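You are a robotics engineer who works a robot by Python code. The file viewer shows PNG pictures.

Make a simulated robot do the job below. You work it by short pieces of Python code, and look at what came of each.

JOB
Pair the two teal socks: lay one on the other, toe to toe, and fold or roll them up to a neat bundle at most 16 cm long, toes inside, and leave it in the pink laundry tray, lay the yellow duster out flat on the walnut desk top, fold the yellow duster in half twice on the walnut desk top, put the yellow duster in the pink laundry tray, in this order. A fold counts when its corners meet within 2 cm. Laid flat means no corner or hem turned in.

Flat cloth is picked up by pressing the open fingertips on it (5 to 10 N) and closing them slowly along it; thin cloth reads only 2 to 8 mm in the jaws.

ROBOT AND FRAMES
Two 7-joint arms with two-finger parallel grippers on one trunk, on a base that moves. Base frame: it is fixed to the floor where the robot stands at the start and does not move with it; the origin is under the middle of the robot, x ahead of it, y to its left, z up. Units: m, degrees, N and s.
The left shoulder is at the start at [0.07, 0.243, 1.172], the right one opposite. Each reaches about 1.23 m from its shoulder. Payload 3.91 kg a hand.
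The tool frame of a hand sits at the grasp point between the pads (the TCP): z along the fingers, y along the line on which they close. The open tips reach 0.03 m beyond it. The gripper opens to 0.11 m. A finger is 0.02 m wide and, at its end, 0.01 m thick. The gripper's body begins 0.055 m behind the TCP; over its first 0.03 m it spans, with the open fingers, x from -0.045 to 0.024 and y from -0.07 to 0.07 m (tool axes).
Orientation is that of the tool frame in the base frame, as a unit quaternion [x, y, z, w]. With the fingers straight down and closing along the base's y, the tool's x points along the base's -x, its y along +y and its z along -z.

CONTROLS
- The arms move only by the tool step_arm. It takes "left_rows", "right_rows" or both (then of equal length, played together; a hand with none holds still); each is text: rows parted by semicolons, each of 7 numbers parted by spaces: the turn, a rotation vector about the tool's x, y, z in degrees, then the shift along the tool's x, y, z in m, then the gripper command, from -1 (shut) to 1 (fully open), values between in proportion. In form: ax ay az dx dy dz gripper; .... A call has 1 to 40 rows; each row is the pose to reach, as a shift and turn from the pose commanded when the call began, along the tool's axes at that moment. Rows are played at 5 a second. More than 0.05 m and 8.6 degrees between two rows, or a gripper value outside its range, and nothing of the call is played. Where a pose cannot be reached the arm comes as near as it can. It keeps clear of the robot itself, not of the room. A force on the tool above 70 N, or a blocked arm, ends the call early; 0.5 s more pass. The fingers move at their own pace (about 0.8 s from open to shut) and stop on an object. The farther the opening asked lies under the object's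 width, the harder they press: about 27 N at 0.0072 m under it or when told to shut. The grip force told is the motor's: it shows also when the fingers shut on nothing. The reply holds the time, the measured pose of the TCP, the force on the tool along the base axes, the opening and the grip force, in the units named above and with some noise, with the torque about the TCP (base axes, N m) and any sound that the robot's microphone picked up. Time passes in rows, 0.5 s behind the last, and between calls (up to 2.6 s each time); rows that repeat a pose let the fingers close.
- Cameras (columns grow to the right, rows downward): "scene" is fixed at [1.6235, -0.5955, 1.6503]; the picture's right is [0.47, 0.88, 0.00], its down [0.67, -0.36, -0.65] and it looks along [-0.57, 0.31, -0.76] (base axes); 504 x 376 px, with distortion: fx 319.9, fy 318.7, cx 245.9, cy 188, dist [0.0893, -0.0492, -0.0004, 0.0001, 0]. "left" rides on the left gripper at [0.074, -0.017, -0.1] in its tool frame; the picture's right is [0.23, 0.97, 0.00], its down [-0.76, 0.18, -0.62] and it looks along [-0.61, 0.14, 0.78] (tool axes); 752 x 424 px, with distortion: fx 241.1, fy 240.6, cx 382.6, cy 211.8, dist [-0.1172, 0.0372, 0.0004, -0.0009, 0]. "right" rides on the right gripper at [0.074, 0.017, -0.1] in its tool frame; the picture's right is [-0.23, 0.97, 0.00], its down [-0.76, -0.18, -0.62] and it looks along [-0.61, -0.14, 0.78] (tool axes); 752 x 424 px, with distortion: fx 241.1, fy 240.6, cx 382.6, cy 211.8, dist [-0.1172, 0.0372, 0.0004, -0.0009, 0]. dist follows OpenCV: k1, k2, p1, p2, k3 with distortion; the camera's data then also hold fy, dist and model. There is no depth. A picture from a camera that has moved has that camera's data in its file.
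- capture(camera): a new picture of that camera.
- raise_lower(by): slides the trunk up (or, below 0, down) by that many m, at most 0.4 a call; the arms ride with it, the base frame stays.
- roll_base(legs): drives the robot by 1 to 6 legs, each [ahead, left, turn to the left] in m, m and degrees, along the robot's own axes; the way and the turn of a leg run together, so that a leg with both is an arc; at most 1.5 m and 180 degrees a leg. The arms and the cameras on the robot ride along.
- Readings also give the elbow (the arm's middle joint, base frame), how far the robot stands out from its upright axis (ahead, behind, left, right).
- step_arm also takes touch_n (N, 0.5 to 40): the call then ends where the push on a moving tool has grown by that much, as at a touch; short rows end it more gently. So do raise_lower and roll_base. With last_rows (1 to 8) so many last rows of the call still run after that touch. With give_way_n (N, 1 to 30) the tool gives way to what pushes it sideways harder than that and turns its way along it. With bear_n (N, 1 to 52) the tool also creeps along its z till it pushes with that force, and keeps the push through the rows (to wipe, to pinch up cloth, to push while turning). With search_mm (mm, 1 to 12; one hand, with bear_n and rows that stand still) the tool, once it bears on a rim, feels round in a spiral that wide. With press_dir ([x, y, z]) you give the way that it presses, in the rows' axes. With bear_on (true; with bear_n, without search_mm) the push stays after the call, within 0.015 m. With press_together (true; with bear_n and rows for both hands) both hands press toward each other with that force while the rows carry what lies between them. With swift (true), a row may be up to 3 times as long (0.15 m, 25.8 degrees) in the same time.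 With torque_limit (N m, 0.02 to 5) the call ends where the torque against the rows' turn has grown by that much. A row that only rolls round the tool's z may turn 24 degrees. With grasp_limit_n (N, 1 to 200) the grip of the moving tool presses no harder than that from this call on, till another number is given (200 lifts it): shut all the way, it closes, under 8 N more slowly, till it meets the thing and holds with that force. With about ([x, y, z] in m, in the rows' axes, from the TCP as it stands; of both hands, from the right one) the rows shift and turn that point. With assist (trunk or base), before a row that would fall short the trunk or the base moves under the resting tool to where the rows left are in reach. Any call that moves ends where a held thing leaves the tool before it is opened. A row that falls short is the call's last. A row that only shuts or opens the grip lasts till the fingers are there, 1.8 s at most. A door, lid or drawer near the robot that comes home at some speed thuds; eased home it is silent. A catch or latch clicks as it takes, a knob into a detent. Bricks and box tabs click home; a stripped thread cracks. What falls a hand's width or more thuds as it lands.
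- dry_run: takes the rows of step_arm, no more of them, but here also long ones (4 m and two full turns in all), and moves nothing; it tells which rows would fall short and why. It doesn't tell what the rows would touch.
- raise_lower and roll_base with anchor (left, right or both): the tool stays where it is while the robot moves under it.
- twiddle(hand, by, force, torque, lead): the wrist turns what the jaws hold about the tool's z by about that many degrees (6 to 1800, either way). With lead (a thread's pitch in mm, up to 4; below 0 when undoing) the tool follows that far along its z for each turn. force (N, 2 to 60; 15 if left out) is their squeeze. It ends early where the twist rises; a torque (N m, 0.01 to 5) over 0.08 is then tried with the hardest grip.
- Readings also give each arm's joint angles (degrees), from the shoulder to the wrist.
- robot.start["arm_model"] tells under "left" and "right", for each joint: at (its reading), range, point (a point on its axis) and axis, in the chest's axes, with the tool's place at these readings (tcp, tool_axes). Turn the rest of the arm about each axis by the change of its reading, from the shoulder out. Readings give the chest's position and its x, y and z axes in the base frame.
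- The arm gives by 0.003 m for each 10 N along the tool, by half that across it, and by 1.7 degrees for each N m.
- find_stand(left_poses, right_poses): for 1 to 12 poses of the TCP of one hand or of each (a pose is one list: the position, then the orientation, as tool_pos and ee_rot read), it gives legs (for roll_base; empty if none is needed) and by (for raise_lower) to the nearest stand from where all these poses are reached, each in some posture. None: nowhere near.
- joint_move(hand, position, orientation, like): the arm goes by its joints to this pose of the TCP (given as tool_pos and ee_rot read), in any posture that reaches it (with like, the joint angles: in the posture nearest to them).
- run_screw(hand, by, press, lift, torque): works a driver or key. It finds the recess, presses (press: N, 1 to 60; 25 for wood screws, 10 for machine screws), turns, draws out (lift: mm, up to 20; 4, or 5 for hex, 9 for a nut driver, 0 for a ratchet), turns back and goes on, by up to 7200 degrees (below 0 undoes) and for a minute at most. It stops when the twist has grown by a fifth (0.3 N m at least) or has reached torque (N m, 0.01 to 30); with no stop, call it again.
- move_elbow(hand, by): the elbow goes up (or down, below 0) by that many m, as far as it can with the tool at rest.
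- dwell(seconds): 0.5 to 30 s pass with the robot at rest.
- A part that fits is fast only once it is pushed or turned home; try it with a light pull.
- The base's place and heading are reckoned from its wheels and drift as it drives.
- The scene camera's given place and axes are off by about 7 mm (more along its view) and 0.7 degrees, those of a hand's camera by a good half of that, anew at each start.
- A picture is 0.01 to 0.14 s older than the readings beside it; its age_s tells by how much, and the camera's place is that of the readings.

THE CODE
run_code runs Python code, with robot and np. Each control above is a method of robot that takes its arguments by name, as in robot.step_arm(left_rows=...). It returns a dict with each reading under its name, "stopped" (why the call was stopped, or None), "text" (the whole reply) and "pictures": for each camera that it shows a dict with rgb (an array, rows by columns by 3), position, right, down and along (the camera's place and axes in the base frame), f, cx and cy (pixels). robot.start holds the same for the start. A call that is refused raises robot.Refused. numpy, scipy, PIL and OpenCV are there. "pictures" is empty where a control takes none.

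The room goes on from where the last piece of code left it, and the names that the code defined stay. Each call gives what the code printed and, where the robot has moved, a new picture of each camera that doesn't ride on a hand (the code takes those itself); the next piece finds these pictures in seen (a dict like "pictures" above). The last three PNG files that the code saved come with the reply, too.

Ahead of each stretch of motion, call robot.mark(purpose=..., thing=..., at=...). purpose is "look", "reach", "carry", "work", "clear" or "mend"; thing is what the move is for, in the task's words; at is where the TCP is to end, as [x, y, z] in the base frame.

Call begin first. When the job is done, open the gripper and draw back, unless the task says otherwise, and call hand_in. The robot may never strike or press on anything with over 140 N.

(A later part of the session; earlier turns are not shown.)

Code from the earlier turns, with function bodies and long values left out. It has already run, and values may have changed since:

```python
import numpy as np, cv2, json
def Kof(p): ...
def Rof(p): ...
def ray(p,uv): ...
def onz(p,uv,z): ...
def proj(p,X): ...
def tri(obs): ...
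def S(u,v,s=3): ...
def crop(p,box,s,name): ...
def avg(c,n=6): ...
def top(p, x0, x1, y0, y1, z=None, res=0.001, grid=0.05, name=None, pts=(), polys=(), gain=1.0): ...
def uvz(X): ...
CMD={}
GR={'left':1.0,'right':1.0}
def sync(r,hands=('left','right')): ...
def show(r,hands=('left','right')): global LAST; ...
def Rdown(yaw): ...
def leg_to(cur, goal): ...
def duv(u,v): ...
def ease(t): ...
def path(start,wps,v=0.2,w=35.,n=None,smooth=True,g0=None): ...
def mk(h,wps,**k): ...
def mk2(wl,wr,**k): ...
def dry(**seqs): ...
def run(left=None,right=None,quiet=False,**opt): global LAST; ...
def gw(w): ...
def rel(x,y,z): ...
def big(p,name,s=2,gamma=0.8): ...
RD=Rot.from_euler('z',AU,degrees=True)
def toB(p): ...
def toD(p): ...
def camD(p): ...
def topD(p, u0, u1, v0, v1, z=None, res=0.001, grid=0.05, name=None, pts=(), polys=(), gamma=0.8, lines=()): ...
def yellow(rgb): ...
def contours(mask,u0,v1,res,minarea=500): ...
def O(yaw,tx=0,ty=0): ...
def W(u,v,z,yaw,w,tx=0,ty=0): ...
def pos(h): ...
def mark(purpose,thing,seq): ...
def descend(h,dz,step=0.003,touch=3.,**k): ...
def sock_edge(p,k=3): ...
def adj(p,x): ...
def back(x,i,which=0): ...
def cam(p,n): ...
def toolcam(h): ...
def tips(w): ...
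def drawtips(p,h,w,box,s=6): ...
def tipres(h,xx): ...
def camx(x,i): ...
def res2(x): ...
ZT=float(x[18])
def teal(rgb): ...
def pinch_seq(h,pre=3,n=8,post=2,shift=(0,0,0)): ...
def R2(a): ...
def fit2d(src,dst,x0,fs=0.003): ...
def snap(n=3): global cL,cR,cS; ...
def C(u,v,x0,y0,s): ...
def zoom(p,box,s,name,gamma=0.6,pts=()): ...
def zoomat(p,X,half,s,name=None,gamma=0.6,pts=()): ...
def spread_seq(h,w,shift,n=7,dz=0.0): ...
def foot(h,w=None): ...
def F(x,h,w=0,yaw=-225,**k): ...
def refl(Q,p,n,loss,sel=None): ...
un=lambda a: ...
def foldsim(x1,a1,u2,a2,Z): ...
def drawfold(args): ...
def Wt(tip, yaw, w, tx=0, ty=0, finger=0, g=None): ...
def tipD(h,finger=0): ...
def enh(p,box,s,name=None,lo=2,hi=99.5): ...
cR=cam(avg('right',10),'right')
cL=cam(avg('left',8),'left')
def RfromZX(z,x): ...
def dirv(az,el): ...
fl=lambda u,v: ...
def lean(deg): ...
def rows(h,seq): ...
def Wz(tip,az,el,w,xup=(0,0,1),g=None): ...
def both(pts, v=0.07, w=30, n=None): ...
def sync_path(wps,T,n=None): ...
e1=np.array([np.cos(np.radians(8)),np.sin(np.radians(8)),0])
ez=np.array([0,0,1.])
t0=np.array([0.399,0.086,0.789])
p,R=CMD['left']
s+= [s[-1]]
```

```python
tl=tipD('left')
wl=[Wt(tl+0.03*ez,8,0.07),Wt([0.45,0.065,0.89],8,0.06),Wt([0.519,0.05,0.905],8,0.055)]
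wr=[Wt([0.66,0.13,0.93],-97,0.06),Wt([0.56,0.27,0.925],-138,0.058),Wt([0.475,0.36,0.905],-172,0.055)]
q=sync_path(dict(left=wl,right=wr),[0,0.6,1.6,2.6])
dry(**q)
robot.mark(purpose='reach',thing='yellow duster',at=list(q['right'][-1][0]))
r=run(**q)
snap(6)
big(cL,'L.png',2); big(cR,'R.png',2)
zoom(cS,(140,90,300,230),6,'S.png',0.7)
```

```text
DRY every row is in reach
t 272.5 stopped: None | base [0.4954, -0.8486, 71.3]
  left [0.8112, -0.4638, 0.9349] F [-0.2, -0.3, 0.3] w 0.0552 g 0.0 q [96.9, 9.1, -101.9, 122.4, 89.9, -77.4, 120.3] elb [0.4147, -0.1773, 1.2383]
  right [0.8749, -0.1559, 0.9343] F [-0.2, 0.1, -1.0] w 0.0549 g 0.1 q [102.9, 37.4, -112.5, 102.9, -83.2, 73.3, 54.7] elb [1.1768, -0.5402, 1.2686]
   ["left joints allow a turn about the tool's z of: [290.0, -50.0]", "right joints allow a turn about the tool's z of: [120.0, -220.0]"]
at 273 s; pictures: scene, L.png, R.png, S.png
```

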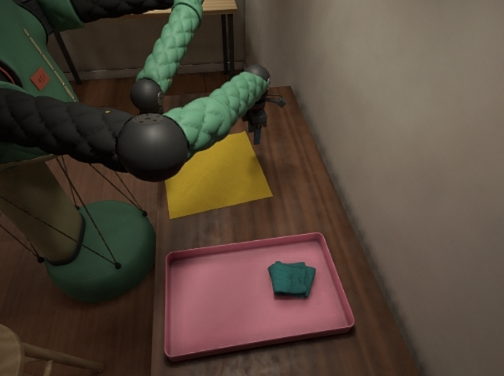

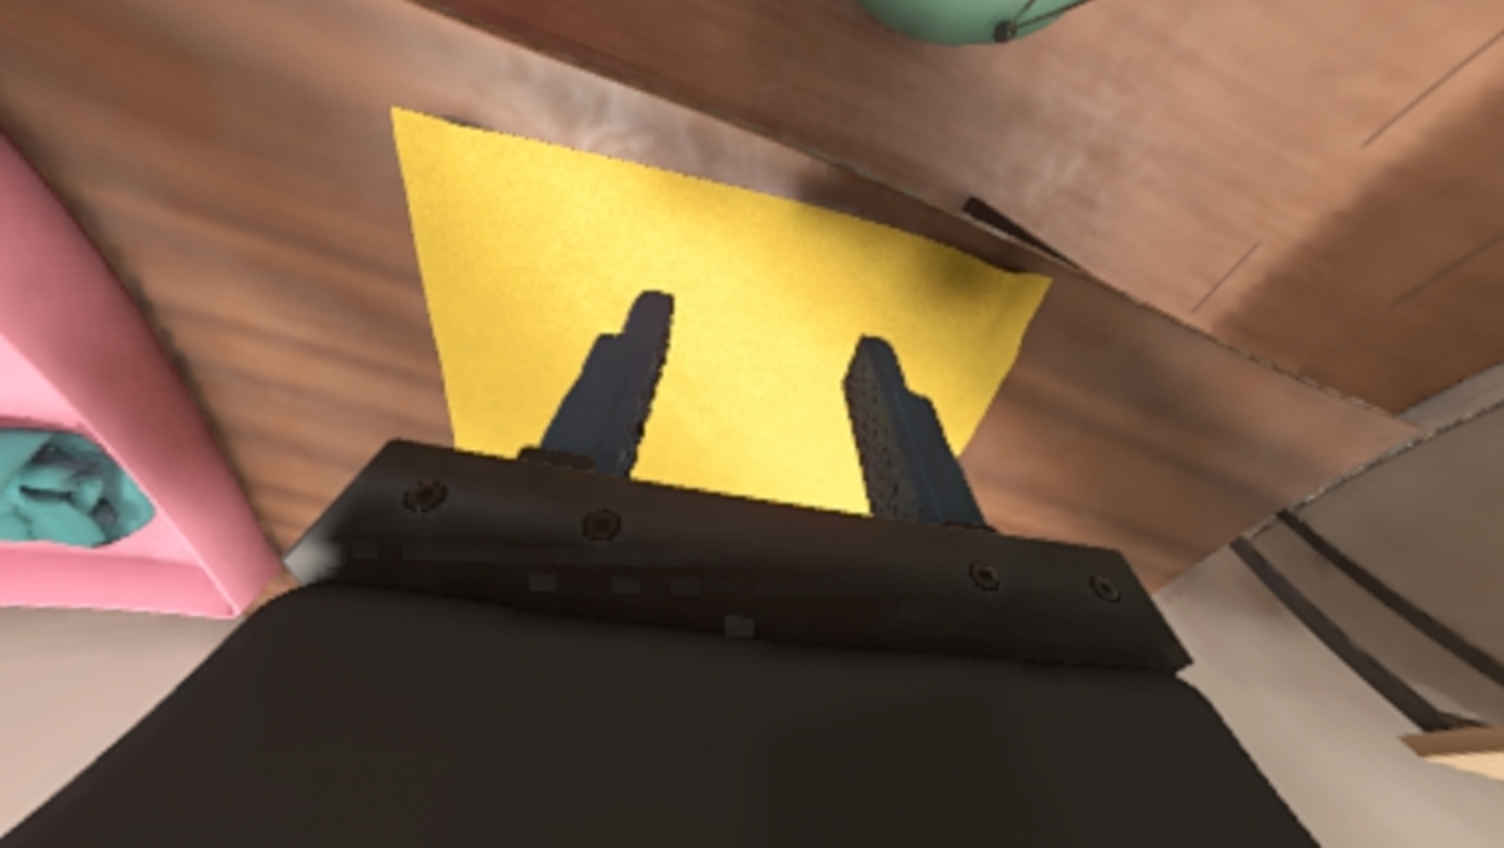

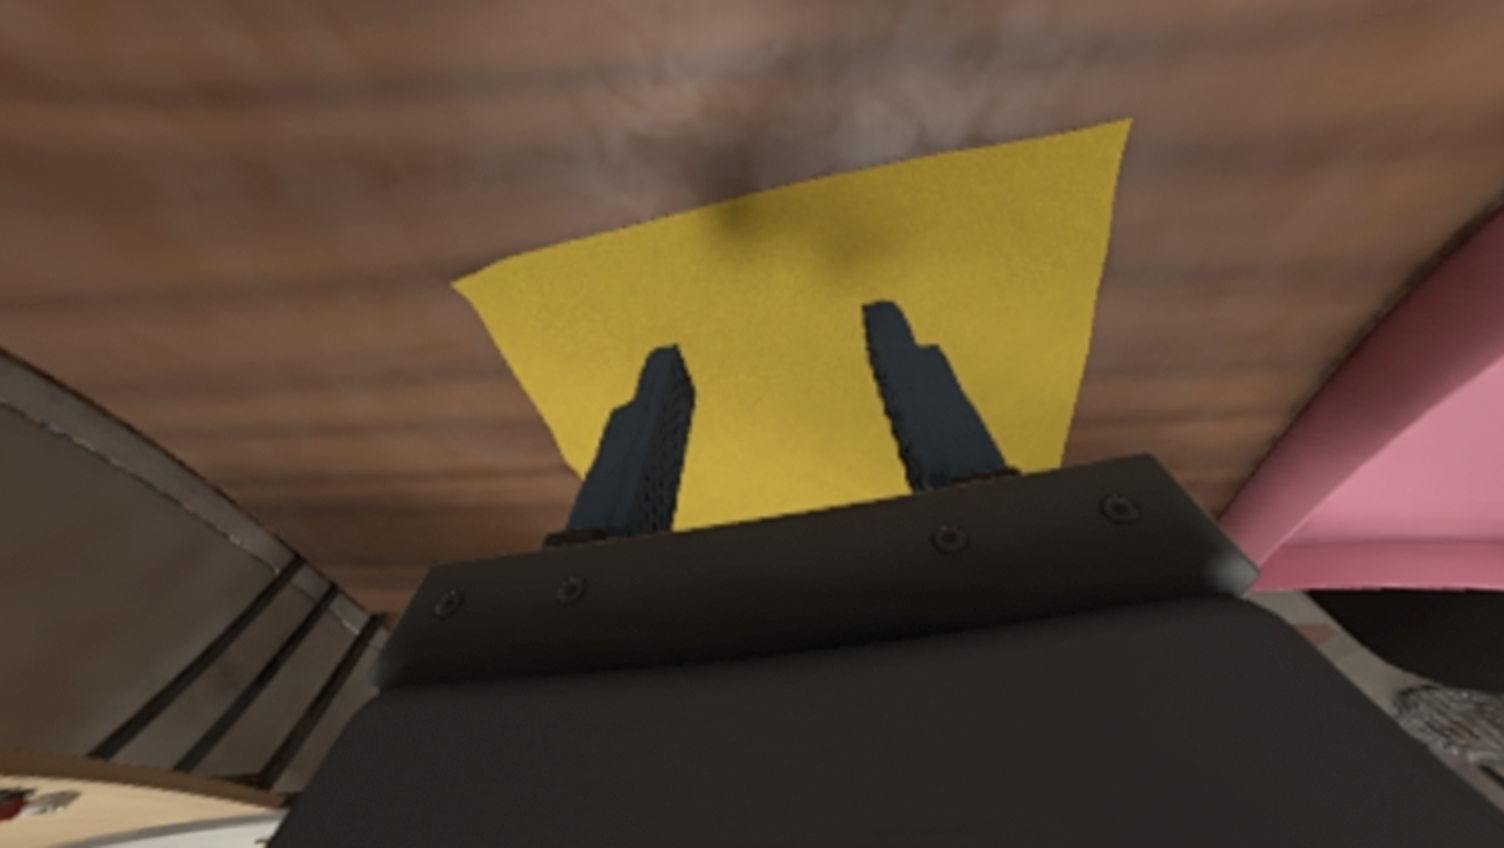

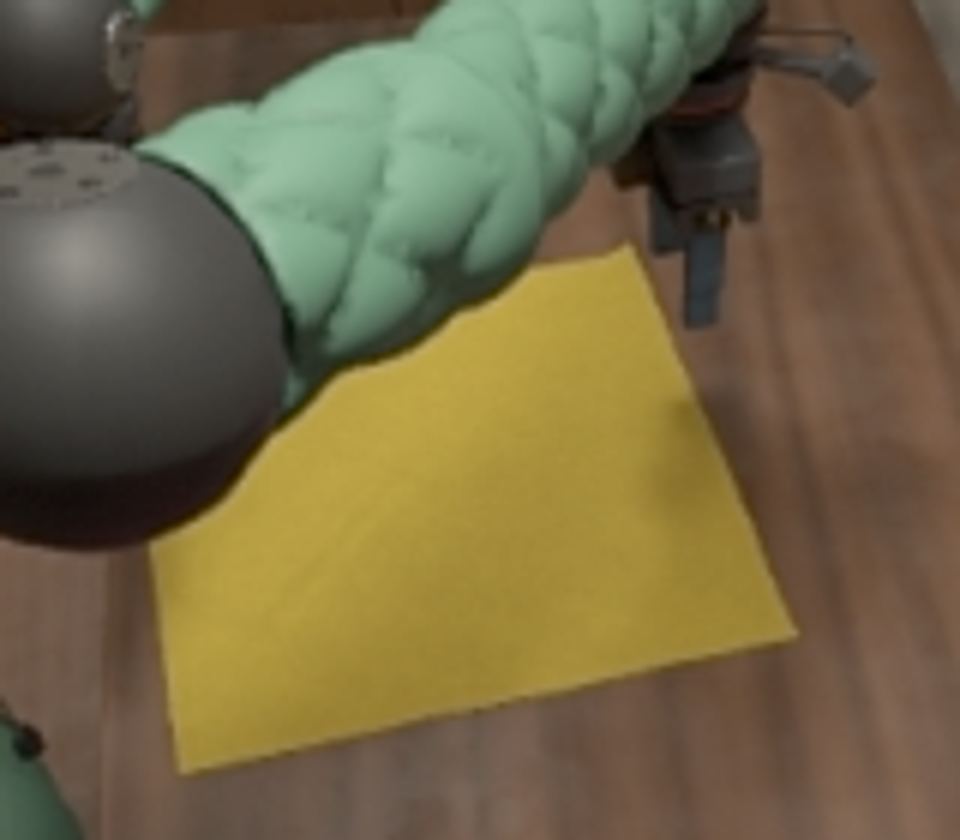

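```python
A={'L':cL,'R':cR,'S':cS}
flatL,flatR,flatS=cL,cR,cS
zc=ZT+0.001
for n,c,uv in [('NR',cL,S(391,106,2)),('NL',cL,S(1054,278,2)),('FL',cR,S(450,284,2)),('FR',cR,S(1132,117,2))]:
    print(n,np.round(onz(c,uv,zc),4))
for n,uv in [('FL',C(629,241,140,90,6)),('FR',C(799,635,140,90,6)),('NR',C(180,775,140,90,6))]:
    print('S',n,np.round(onz(cS,uv,zc),4))
print(tri([(cR,S(450,284,2)),(cS,C(629,241,140,90,6))]))
print(tri([(cR,S(1132,117,2)),(cS,C(799,635,140,90,6))]))
print(tri([(cL,S(391,106,2)),(cS,C(180,775,140,90,6))]))
topD(cL,0.28,0.74,-0.03,0.2,z=zc,res=0.0004,name='L.png',gamma=1.2,grid=0.02)
topD(cR,0.25,0.71,0.22,0.45,z=zc,res=0.0004,name='R.png',gamma=0.9,grid=0.02)
zoom(cL,(460,110,540,170),12,'S.png',1.2)
print(cL['position'],cR['position'])
```

```text
NR [[0.6951 0.05   0.7823]]
NL [[0.3545 0.0088 0.7823]]
FL [[0.2951 0.3538 0.7823]]
FR [[0.6532 0.4061 0.7823]]
S FL [[0.2896 0.3542 0.7823]]
S FR [[0.646  0.4037 0.7823]]
S NR [[0.6964 0.0539 0.7823]]
(array([0.29668832, 0.35408883, 0.7865767 ]), [0.0015283301732337228, 0.0015283301732337375])
(array([0.64971663, 0.4046685 , 0.78663249]), [0.002016517111598015, 0.0020165171115977894])
(array([0.69577746, 0.05207326, 0.78048071]), [0.0016400691135516543, 0.001640069113551762])
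[ 0.54227902 -0.02117091  1.03219533] [0.48356081 0.43753291 1.03444176]
at 273 s; pictures: L.png, R.png, S.png
```

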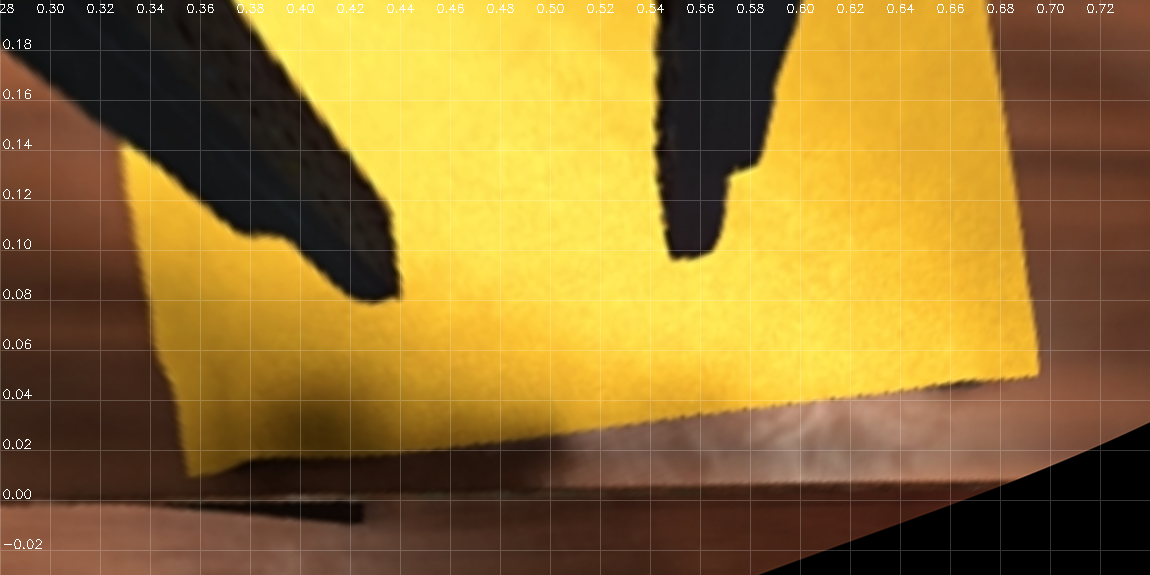

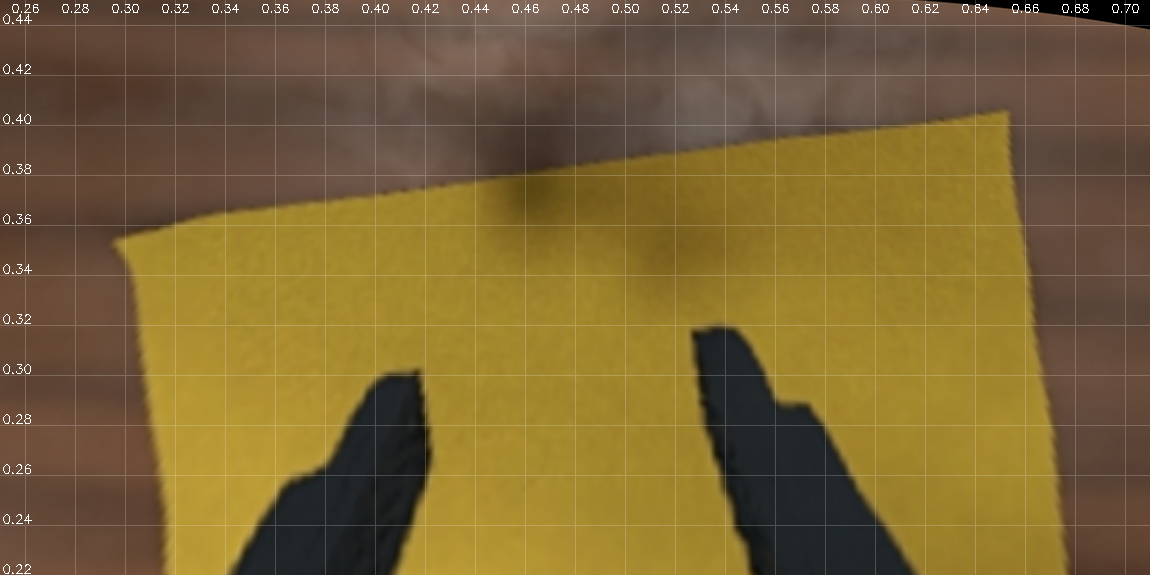

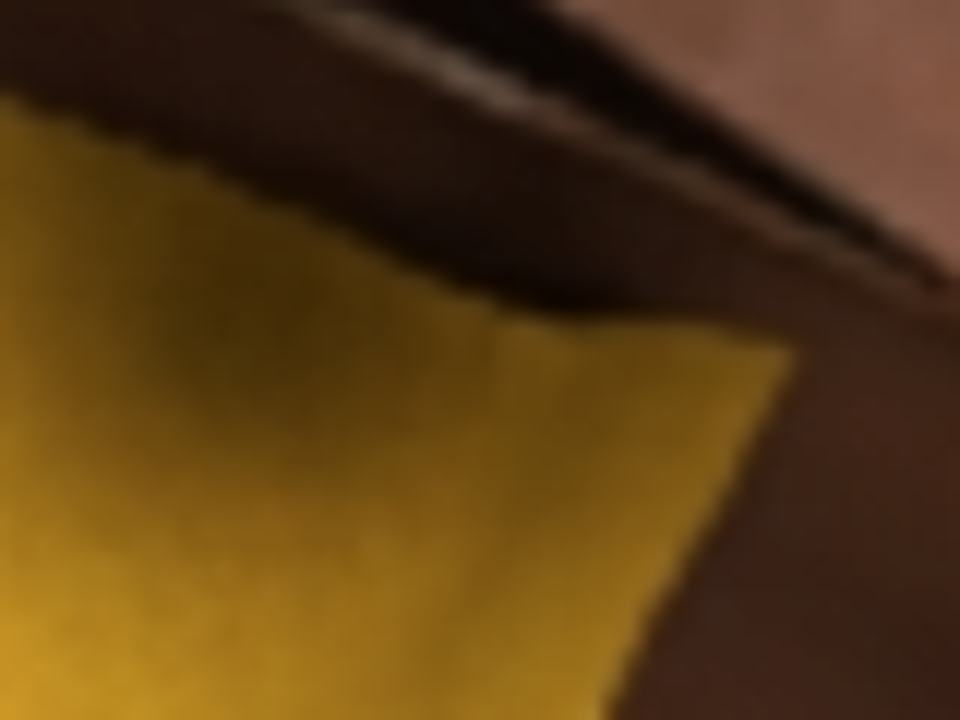

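```python
al=7.3; e1=np.array([np.cos(np.radians(al)),np.sin(np.radians(al)),0]); e2=np.array([-e1[1],e1[0],0])
PL=np.array([0.5196,0.0483,0.789]); PR=np.array([0.4794,0.3642,0.789])
q=sync_path(dict(left=[Wt(PL,al,0.055)],right=[Wt(PR,al-180,0.055)]),[0,1.5])
robot.mark(purpose='reach',thing='yellow duster',at=list(q['right'][-1][0]))
r=run(**q)
snap(6)
print(tipD('left'),tipD('right'))
topD(cL,0.28,0.74,-0.03,0.15,z=zc,res=0.0004,name='L.png',gamma=1.2,grid=0.02,polys=foot('left'))
topD(cR,0.25,0.71,0.27,0.45,z=zc,res=0.0004,name='R.png',gamma=0.9,grid=0.02,polys=foot('right'))
```

```text
t 274.9 stopped: None | base [0.4954, -0.8486, 71.3]
  left [0.8106, -0.463, 0.8185] F [-0.1, -0.1, 0.5] w 0.0552 g 0.0 q [90.0, 7.6, -109.9, 119.6, 79.3, -72.7, 121.0] elb [0.4297, -0.1805, 1.1662]
  right [0.8797, -0.1531, 0.8178] F [0.2, 0.8, 0.2] w 0.0549 g 0.1 q [95.7, 35.6, -115.8, 99.9, -89.6, 66.6, 56.3] elb [1.1702, -0.5193, 1.2123]
   ["left joints allow a turn about the tool's z of: [290.0, -50.0]", "right joints allow a turn about the tool's z of: [120.0, -220.0]"]
[0.51658667 0.04881316 0.78850012] [0.47988588 0.36426025 0.78780048]
at 275 s; pictures: scene, L.png, R.png
```

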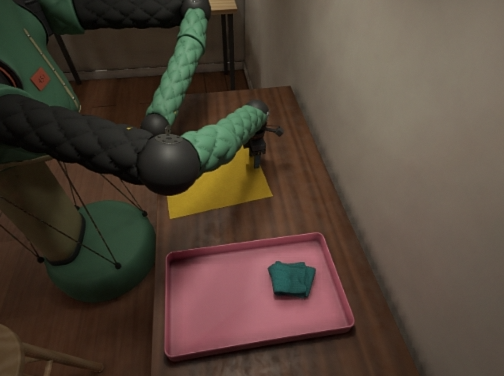

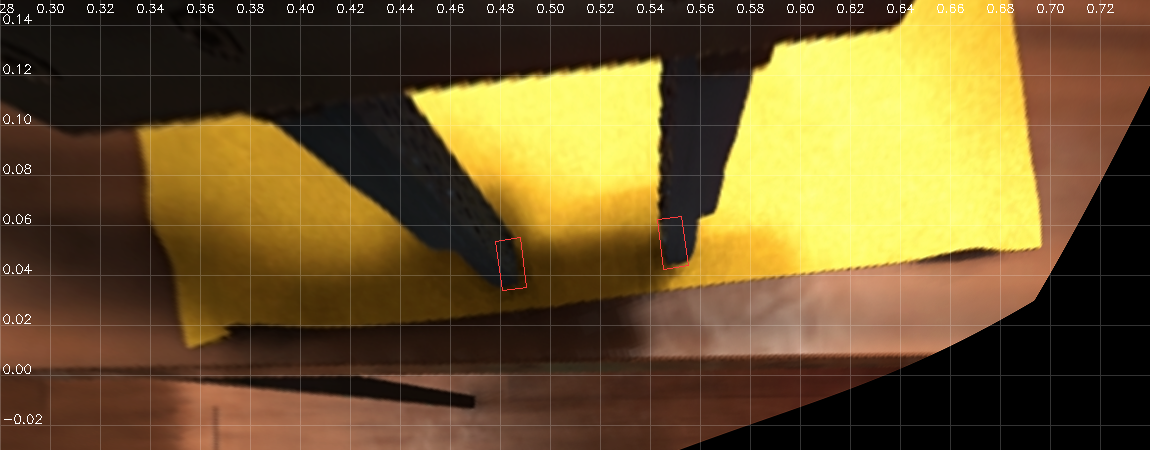

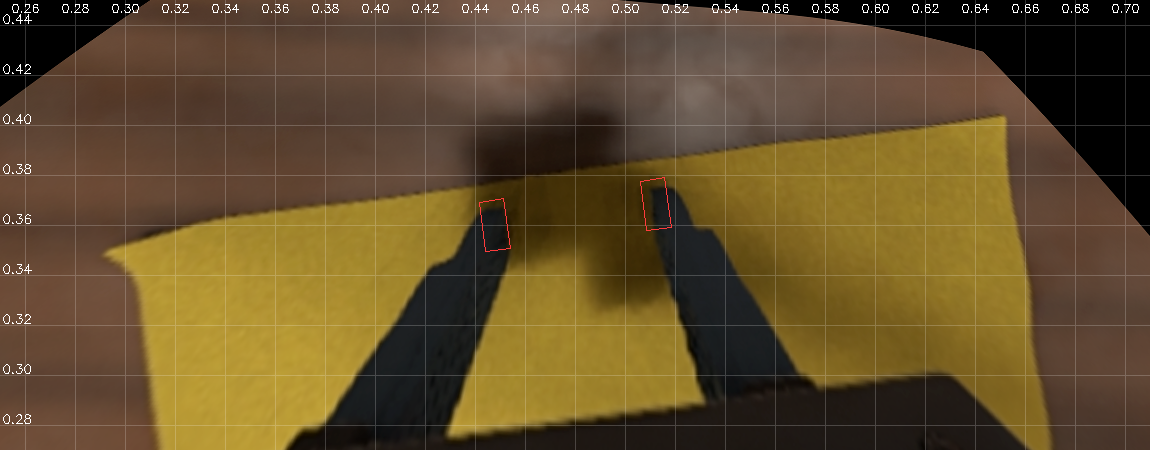

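```python
def pinch2(h,d,pre=4,n=10,post=3):
    p,R=CMD[h]; p=p+RD.apply(np.array(d,float)); g0=GR[h]
    return [(p,R,g0)]*pre+[(p,R,g0+(-1-g0)*(i+1)/n) for i in range(n)]+[(p,R,-1.)]*post
sl=pinch2('left',0.0035*e1); sr=pinch2('right',-0.0012*e1)
robot.mark(purpose='reach',thing='yellow duster',at=list(sr[-1][0]-np.array([0,0,0.006])))
r=run(left=sl,right=sr,bear_n=9)
snap(6)
print(tipD('left'),tipD('right'))
topD(cL,0.28,0.74,-0.03,0.15,z=zc,res=0.0004,name='L.png',gamma=1.2,grid=0.02,polys=foot('left'))
topD(cR,0.25,0.71,0.27,0.45,z=zc,res=0.0004,name='R.png',gamma=0.9,grid=0.02,polys=foot('right'))
zoom(cS,(140,90,300,230),6,'S.png',0.7)
```

```text
t 285.7 stopped: None | base [0.4954, -0.8486, 71.3]
  left [0.8144, -0.4657, 0.8115] F [0.2, 0.0, 9.1] w 0.0063 g 4.2 q [89.3, 7.2, -110.2, 118.8, 79.0, -72.6, 120.2] elb [0.4362, -0.181, 1.1625]
  right [0.8783, -0.1515, 0.8118] F [1.8, -0.3, 9.2] w 0.0063 g 3.7 q [95.1, 35.2, -115.8, 99.4, -90.1, 66.4, 56.5] elb [1.1671, -0.513, 1.2066]
   ["left joints allow a turn about the tool's z of: [290.0, -50.0]", "right joints allow a turn about the tool's z of: [110.0, -220.0]"]
[0.5210307  0.04745991 0.7815003 ] [0.47805023 0.36544548 0.78180054]
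at 286 s; pictures: scene, L.png, R.png, S.png
```

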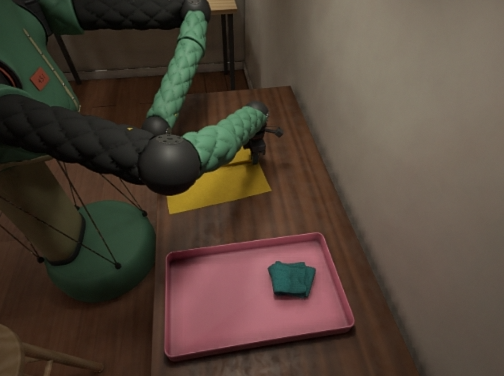

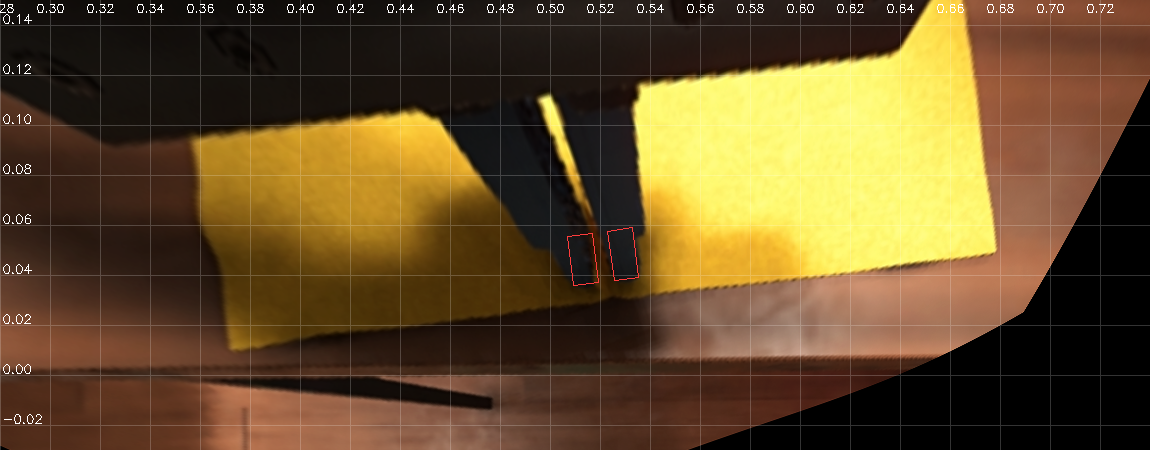

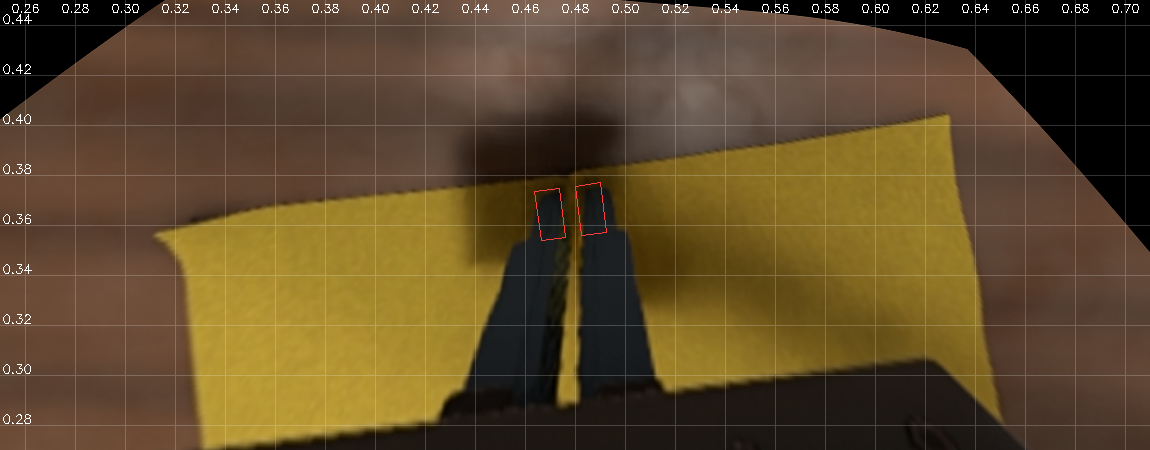

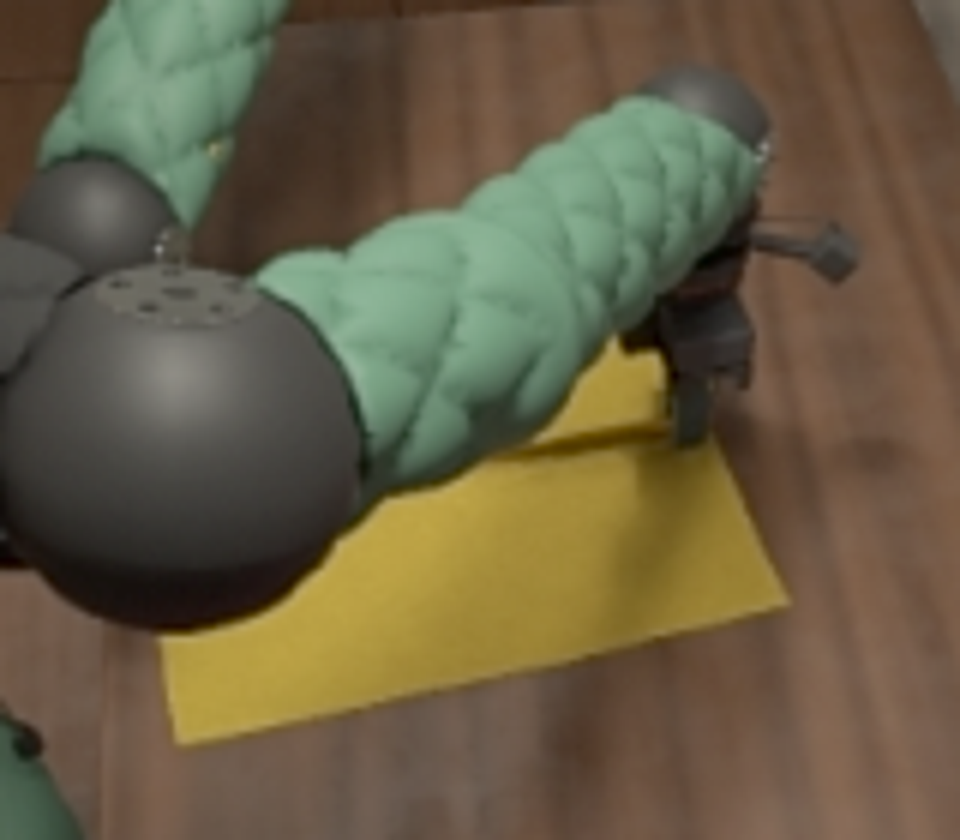

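```python
def pair(c,ang,span,z,tx=0):
    # c: middle of the held line (u,v); ang: its turn from +v; left hand at near end, right at far end; tx: lean of wrists toward +u (deg)
    d=np.array([-np.sin(np.radians(ang)),np.cos(np.radians(ang)),0]); c=np.array([c[0],c[1],z])
    return Wt(c-d*span/2,ang,0,tx=tx,g=-1.),Wt(c+d*span/2,ang-180,0,tx=-tx,g=-1.)
a=pair((0.497,0.208),7.2,0.3205,0.82); b=pair((0.487,0.228),4,0.320,0.895); c=pair((0.47,0.26),0,0.320,0.951)
q=sync_path(dict(left=[a[0],b[0],c[0]],right=[a[1],b[1],c[1]]),[0,0.8,1.8,2.8])
dry(**q)
robot.mark(purpose='work',thing='yellow duster',at=list(q['right'][-1][0]))
r=run(**q)
for t in (20,):
    l,rr=pair((0.5,0.26),0,0.32,0.8,t); print(RD.inv().apply(l[1].apply([0,0,-1])),RD.inv().apply(rr[1].apply([0,0,-1])))
```

```text
DRY every row is in reach
t 289.3 stopped: None | base [0.4954, -0.8486, 71.3]
  left [0.7841, -0.3982, 0.9778] F [-0.7, 0.6, 0.0] w 0.0024 g 27.1 q [99.8, 16.5, -99.6, 122.0, 94.1, -79.3, 104.3] elb [0.35, -0.1704, 1.2629]
  right [0.8904, -0.0971, 0.9771] F [0.0, -0.9, -0.1] w 0.0025 g 26.4 q [104.0, 33.8, -110.1, 93.8, -79.2, 77.5, 56.9] elb [1.1552, -0.5171, 1.2803]
   ["left joints allow a turn about the tool's z of: [270.0, -70.0]", "right joints allow a turn about the tool's z of: [130.0, -220.0]"]
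[-3.42020143e-01  8.79571707e-17  9.39692621e-01] [-3.42020143e-01 -2.74192846e-17  9.39692621e-01]
at 289 s; pictures: scene
```

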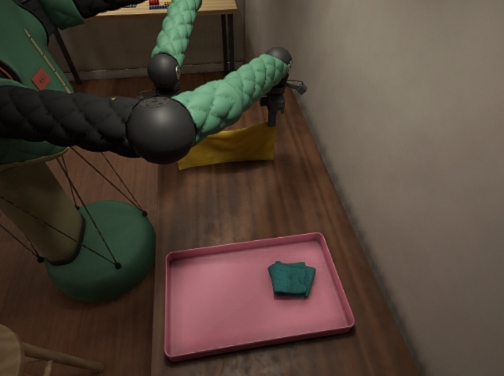

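```python
snap(6)
zoom(cL,(290,60,470,220),5,'L.png',0.8); zoom(cR,(290,60,470,220),5,'R.png',0.7)
zoom(cS,(140,70,300,210),6,'S.png',0.7)
print(tipD('left'),tipD('right'))
```

```text
[0.47015053 0.10125033 0.94780054] [0.47185675 0.4204214  0.9471015 ]
at 291 s; pictures: L.png, R.png, S.png
```

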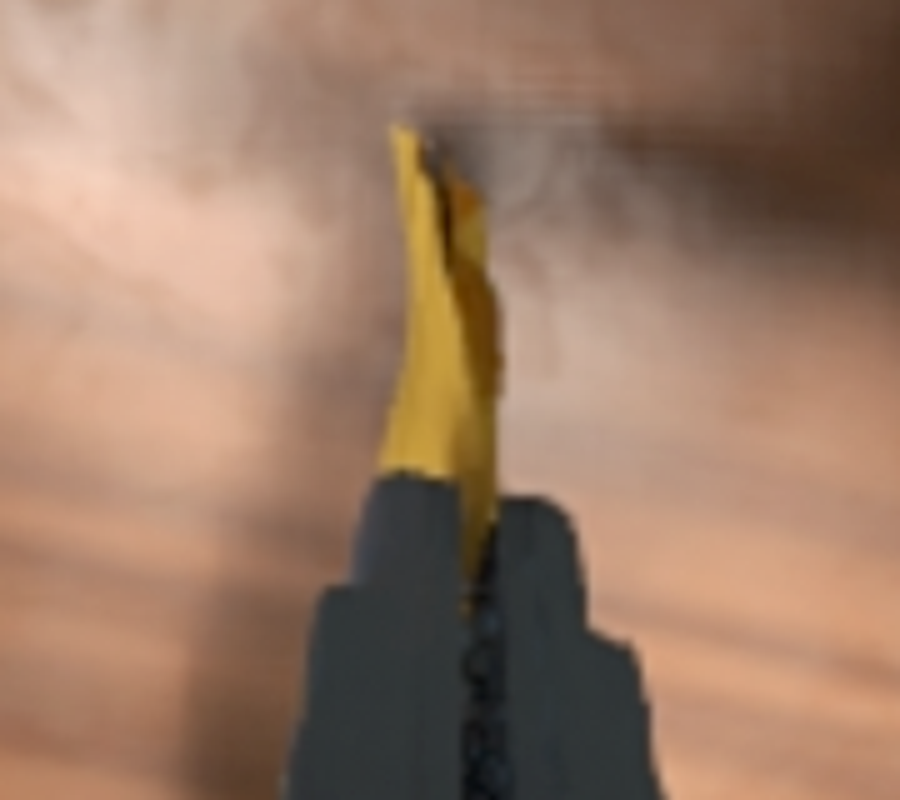

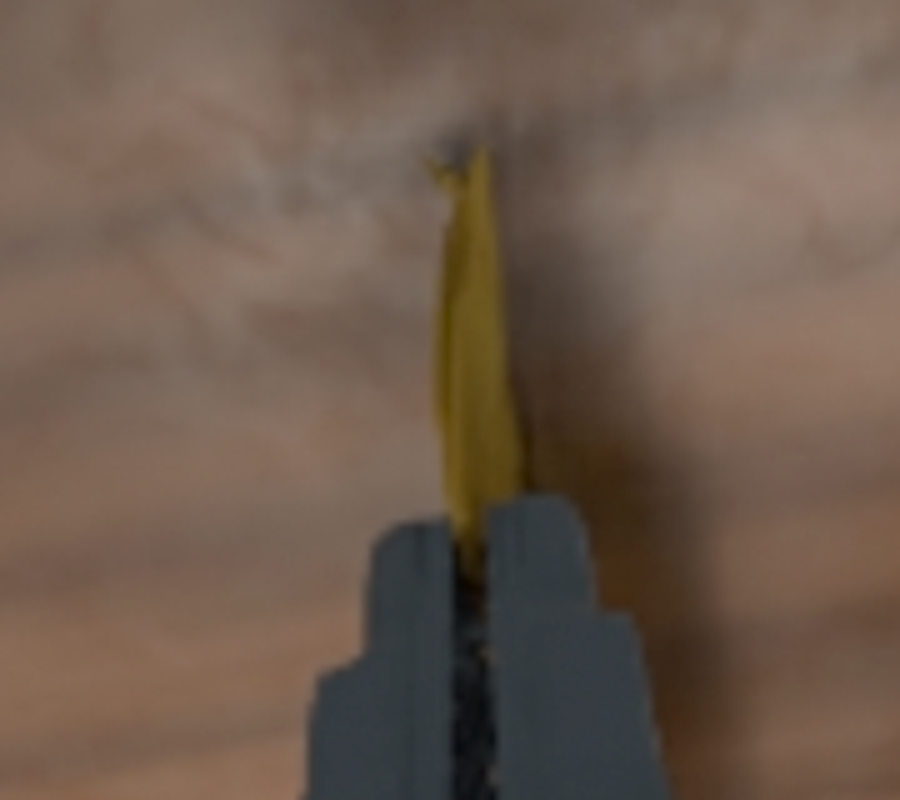

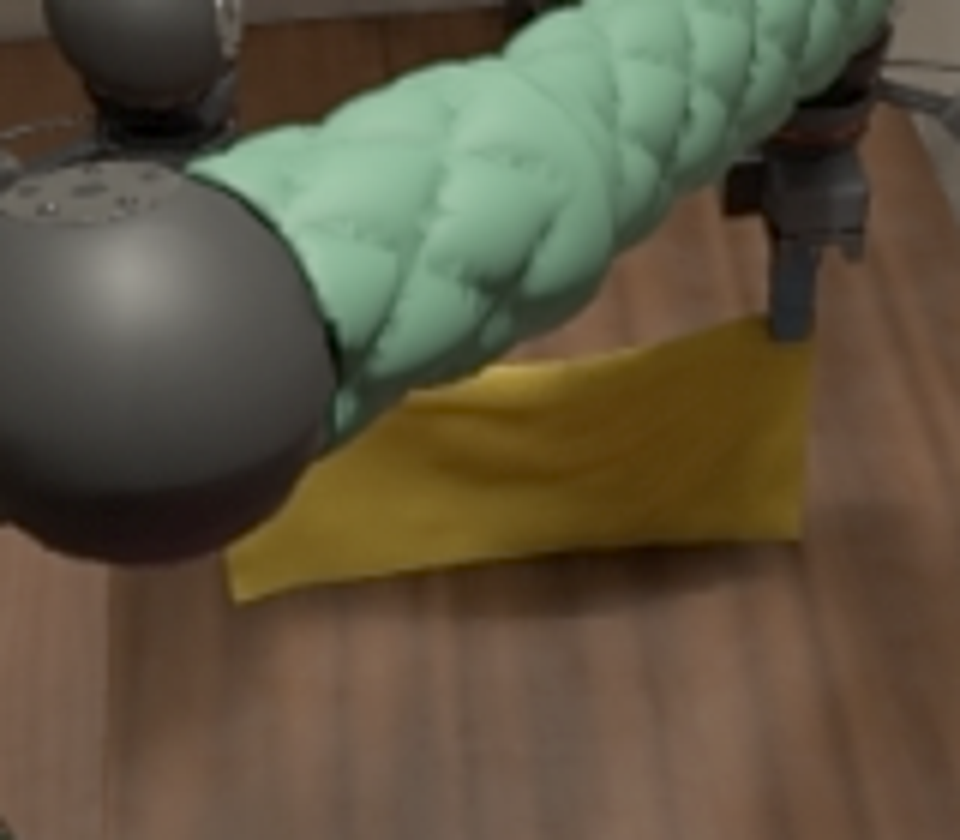

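```python
print(tri([(cL,C(398,125,290,60,5)),(cS,C(237,603,140,70,6))]))
print(tri([(cR,C(483,147,290,60,5)),(cS,C(800,540,140,70,6))]))
P=[pair((0.505,0.26),0,0.321,0.949,-2),pair((0.55,0.26),0,0.321,0.925,-9),pair((0.615,0.26),0,0.321,0.865,-20),pair((0.668,0.26),0,0.321,0.802,-30)]
q=sync_path(dict(left=[p[0] for p in P],right=[p[1] for p in P]),[0,0.6,1.3,2.4,3.5])
dry(**q)
```

```text
(array([0.48510908, 0.08451995, 0.78290504]), [0.0015001752192567285, 0.0015001752192567639])
(array([0.47973428, 0.43809069, 0.78610606]), [0.0016073650512495943, 0.0016073650512496034])
DRY every row is in reach
at 291 s; pictures: scene
```

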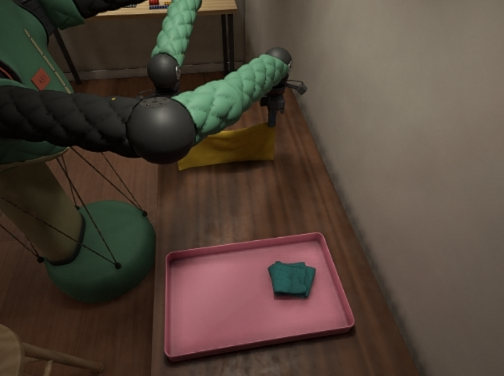

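```python
P=[pair((0.50,0.26),0,0.321,0.953,-2),pair((0.535,0.26),0,0.321,0.944,-6),pair((0.572,0.26),0,0.321,0.918,-12),pair((0.63,0.26),0,0.321,0.864,-21),pair((0.688,0.26),0,0.321,0.802,-30)]
q=sync_path(dict(left=[p[0] for p in P],right=[p[1] for p in P]),[0,0.45,0.95,1.55,2.55,3.6])
dry(**q)
robot.mark(purpose='work',thing='yellow duster',at=list(q['right'][-1][0]))
r=run(**q)
snap(6)
topD(cL,0.44,0.74,0.04,0.30,z=ZT+0.003,res=0.0004,name='L.png',gamma=1.2,grid=0.02)
topD(cR,0.44,0.74,0.22,0.48,z=ZT+0.003,res=0.0004,name='R.png',gamma=0.9,grid=0.02)
zoom(cS,(140,90,320,240),5,'S.png',0.7)
print(tipD('left'),tipD('right'))
```

```text
DRY every row is in reach
t 295.0 stopped: None | base [0.4953, -0.8486, 71.3]
  left [1.0048, -0.4759, 0.8254] F [0.1, 0.2, -0.3] w 0.0024 g 26.9 q [91.4, -21.4, -112.2, 81.2, 100.0, -97.0, 100.6] elb [0.6656, -0.3114, 1.1816]
  right [1.1092, -0.1741, 0.8236] F [0.1, 1.1, -1.0] w 0.0025 g 27.1 q [84.8, 55.9, -102.6, 87.0, -63.5, 59.6, 19.9] elb [1.2592, -0.6829, 1.148]
   ["left joints allow a turn about the tool's z of: [270.0, -70.0]", "right joints allow a turn about the tool's z of: [170.0, -190.0]"]
[0.68925631 0.10053662 0.79940456] [0.68885203 0.41971033 0.79754199]
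at 295 s; pictures: scene, L.png, R.png, S.png
```

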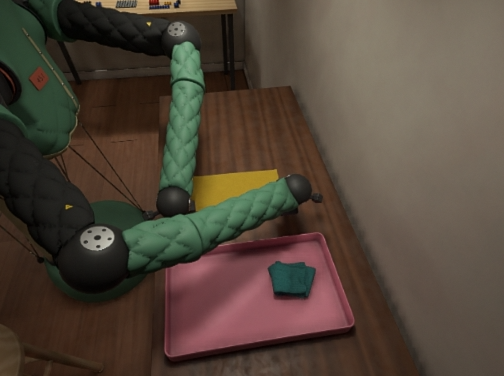

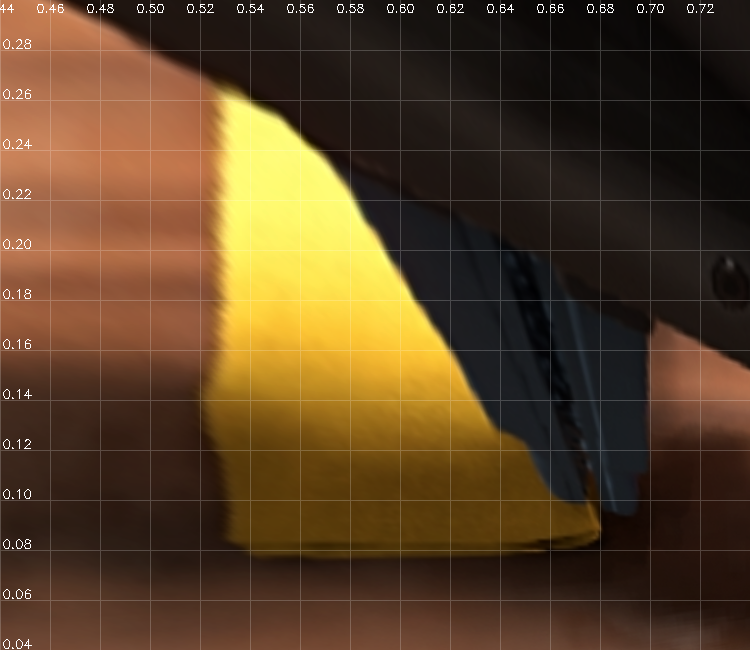

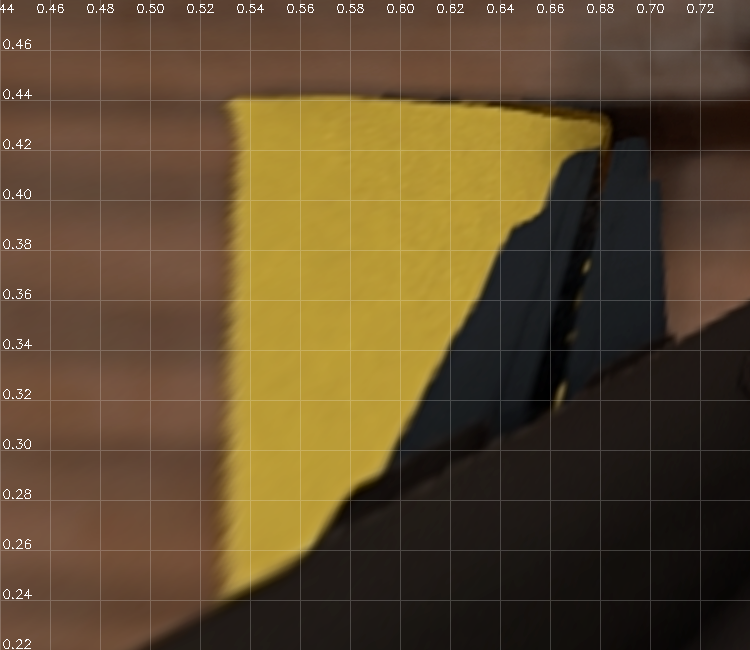

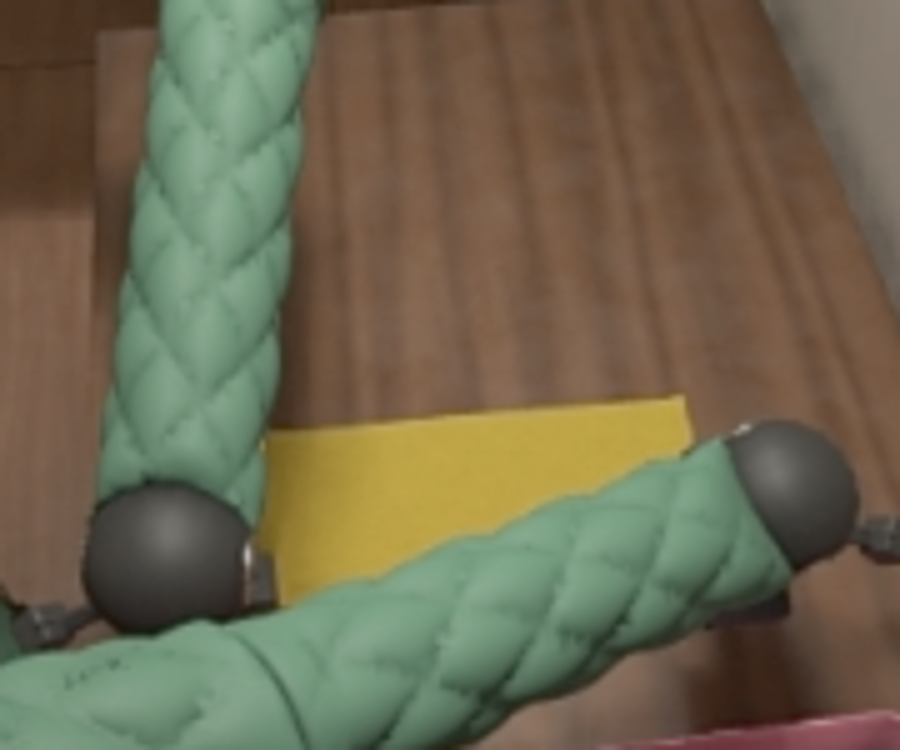

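```python
zoomat(cL,[0.54,0.085,ZT],45,10,'L.png'); zoomat(cR,[0.54,0.435,ZT],45,10,'R.png')
for ty in (5,-5):
    print(ty,RD.inv().apply(O(-90,0,ty).apply([0,0,-1])),RD.inv().apply(O(-270,0,ty).apply([0,0,-1])))
```

```text
5 [ 8.71557427e-02 -7.75187063e-18  9.96194698e-01] [-8.71557427e-02 -7.21445538e-18  9.96194698e-01]
-5 [-8.71557427e-02  7.75187063e-18  9.96194698e-01] [8.71557427e-02 7.21445538e-18 9.96194698e-01]
at 295 s; pictures: L.png, R.png
```

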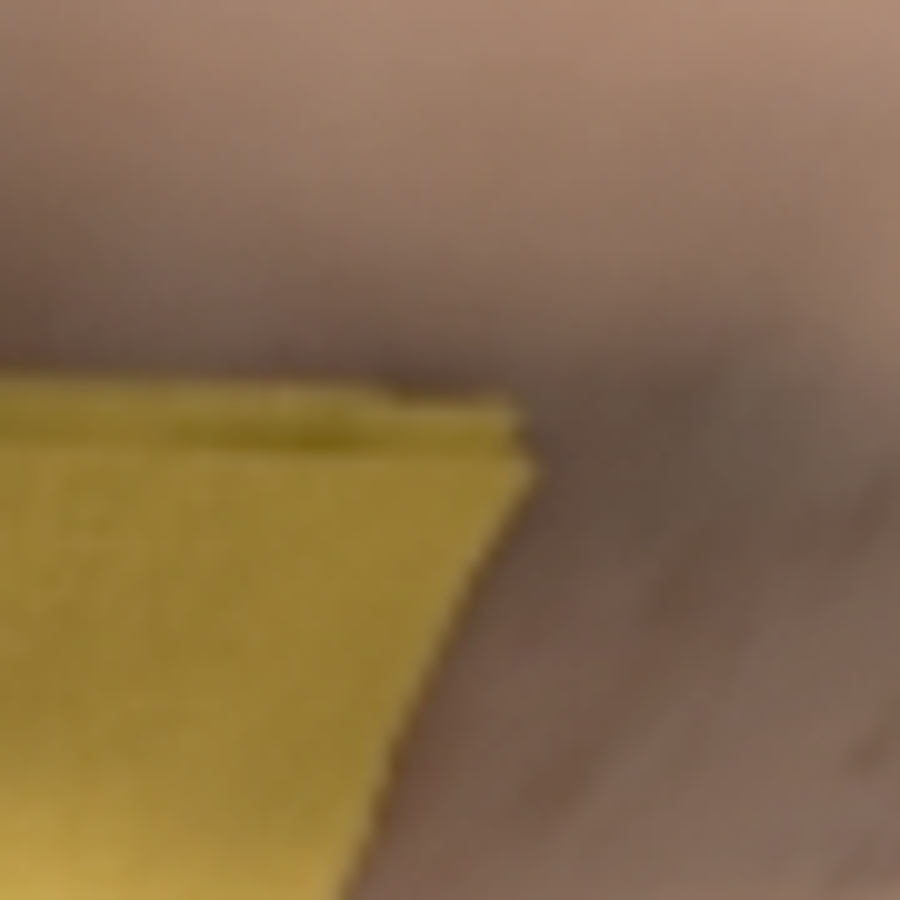

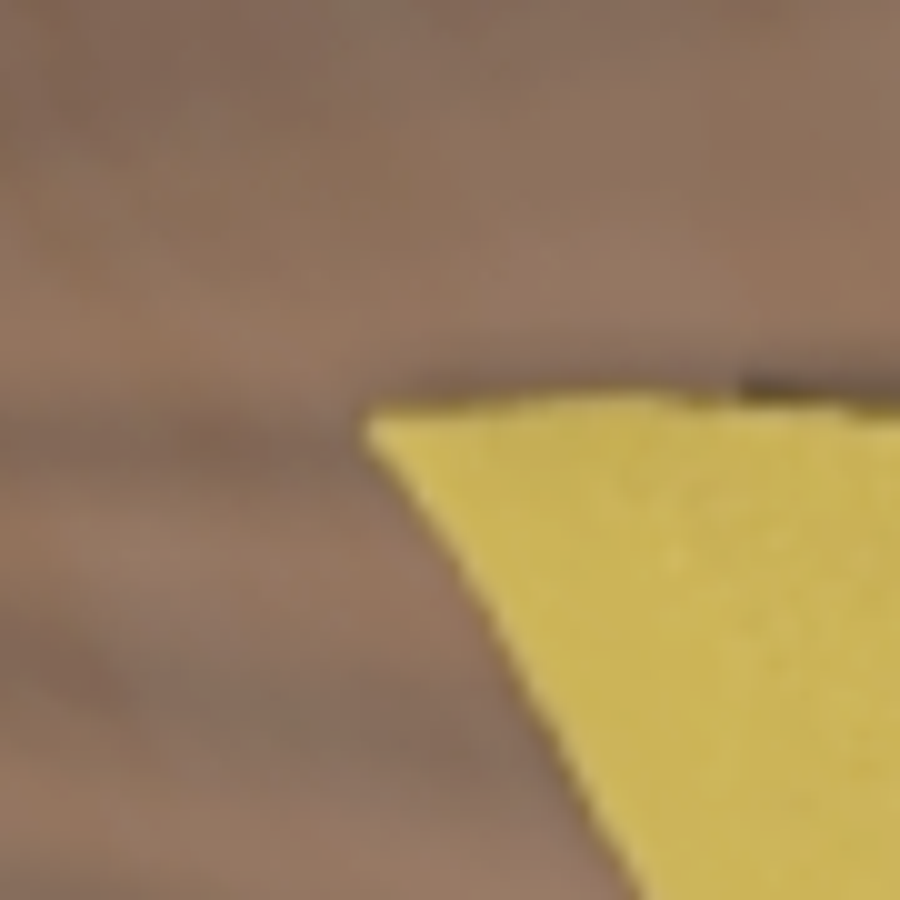

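```python
def pair(c,ang,span,z,tx=0,w=0,ty=0):
    d=np.array([-np.sin(np.radians(ang)),np.cos(np.radians(ang)),0]); c=np.array([c[0],c[1],z]); g=-1. if w==0 else None
    return Wt(c-d*span/2,ang,w,tx=tx,ty=ty,g=g),Wt(c+d*span/2,ang-180,w,tx=-tx,ty=ty,g=g)
def pp(P,T): return sync_path(dict(left=[p[0] for p in P],right=[p[1] for p in P]),T)
P=[pair((0.695,0.26),0,0.321,0.805,-30,0.03),pair((0.716,0.26),0,0.321,0.83,-26,0.04),pair((0.685,0.26),-18,0.29,0.885,-11,0.05,-1),pair((0.635,0.26),-56,0.225,0.905,0,0.055,-4),pair((0.62,0.26),-90,0.16,0.905,0,0.06,-5)]
q=pp(P,[0,0.7,1.3,2.2,3.3,4.3])
dry(**q)
q1={h:s[:8] for h,s in q.items()}; q2={h:s[8:] for h,s in q.items()}
print(len(q['left']))
```

```text
DRY every row is in reach
24
at 295 s; pictures: scene
```

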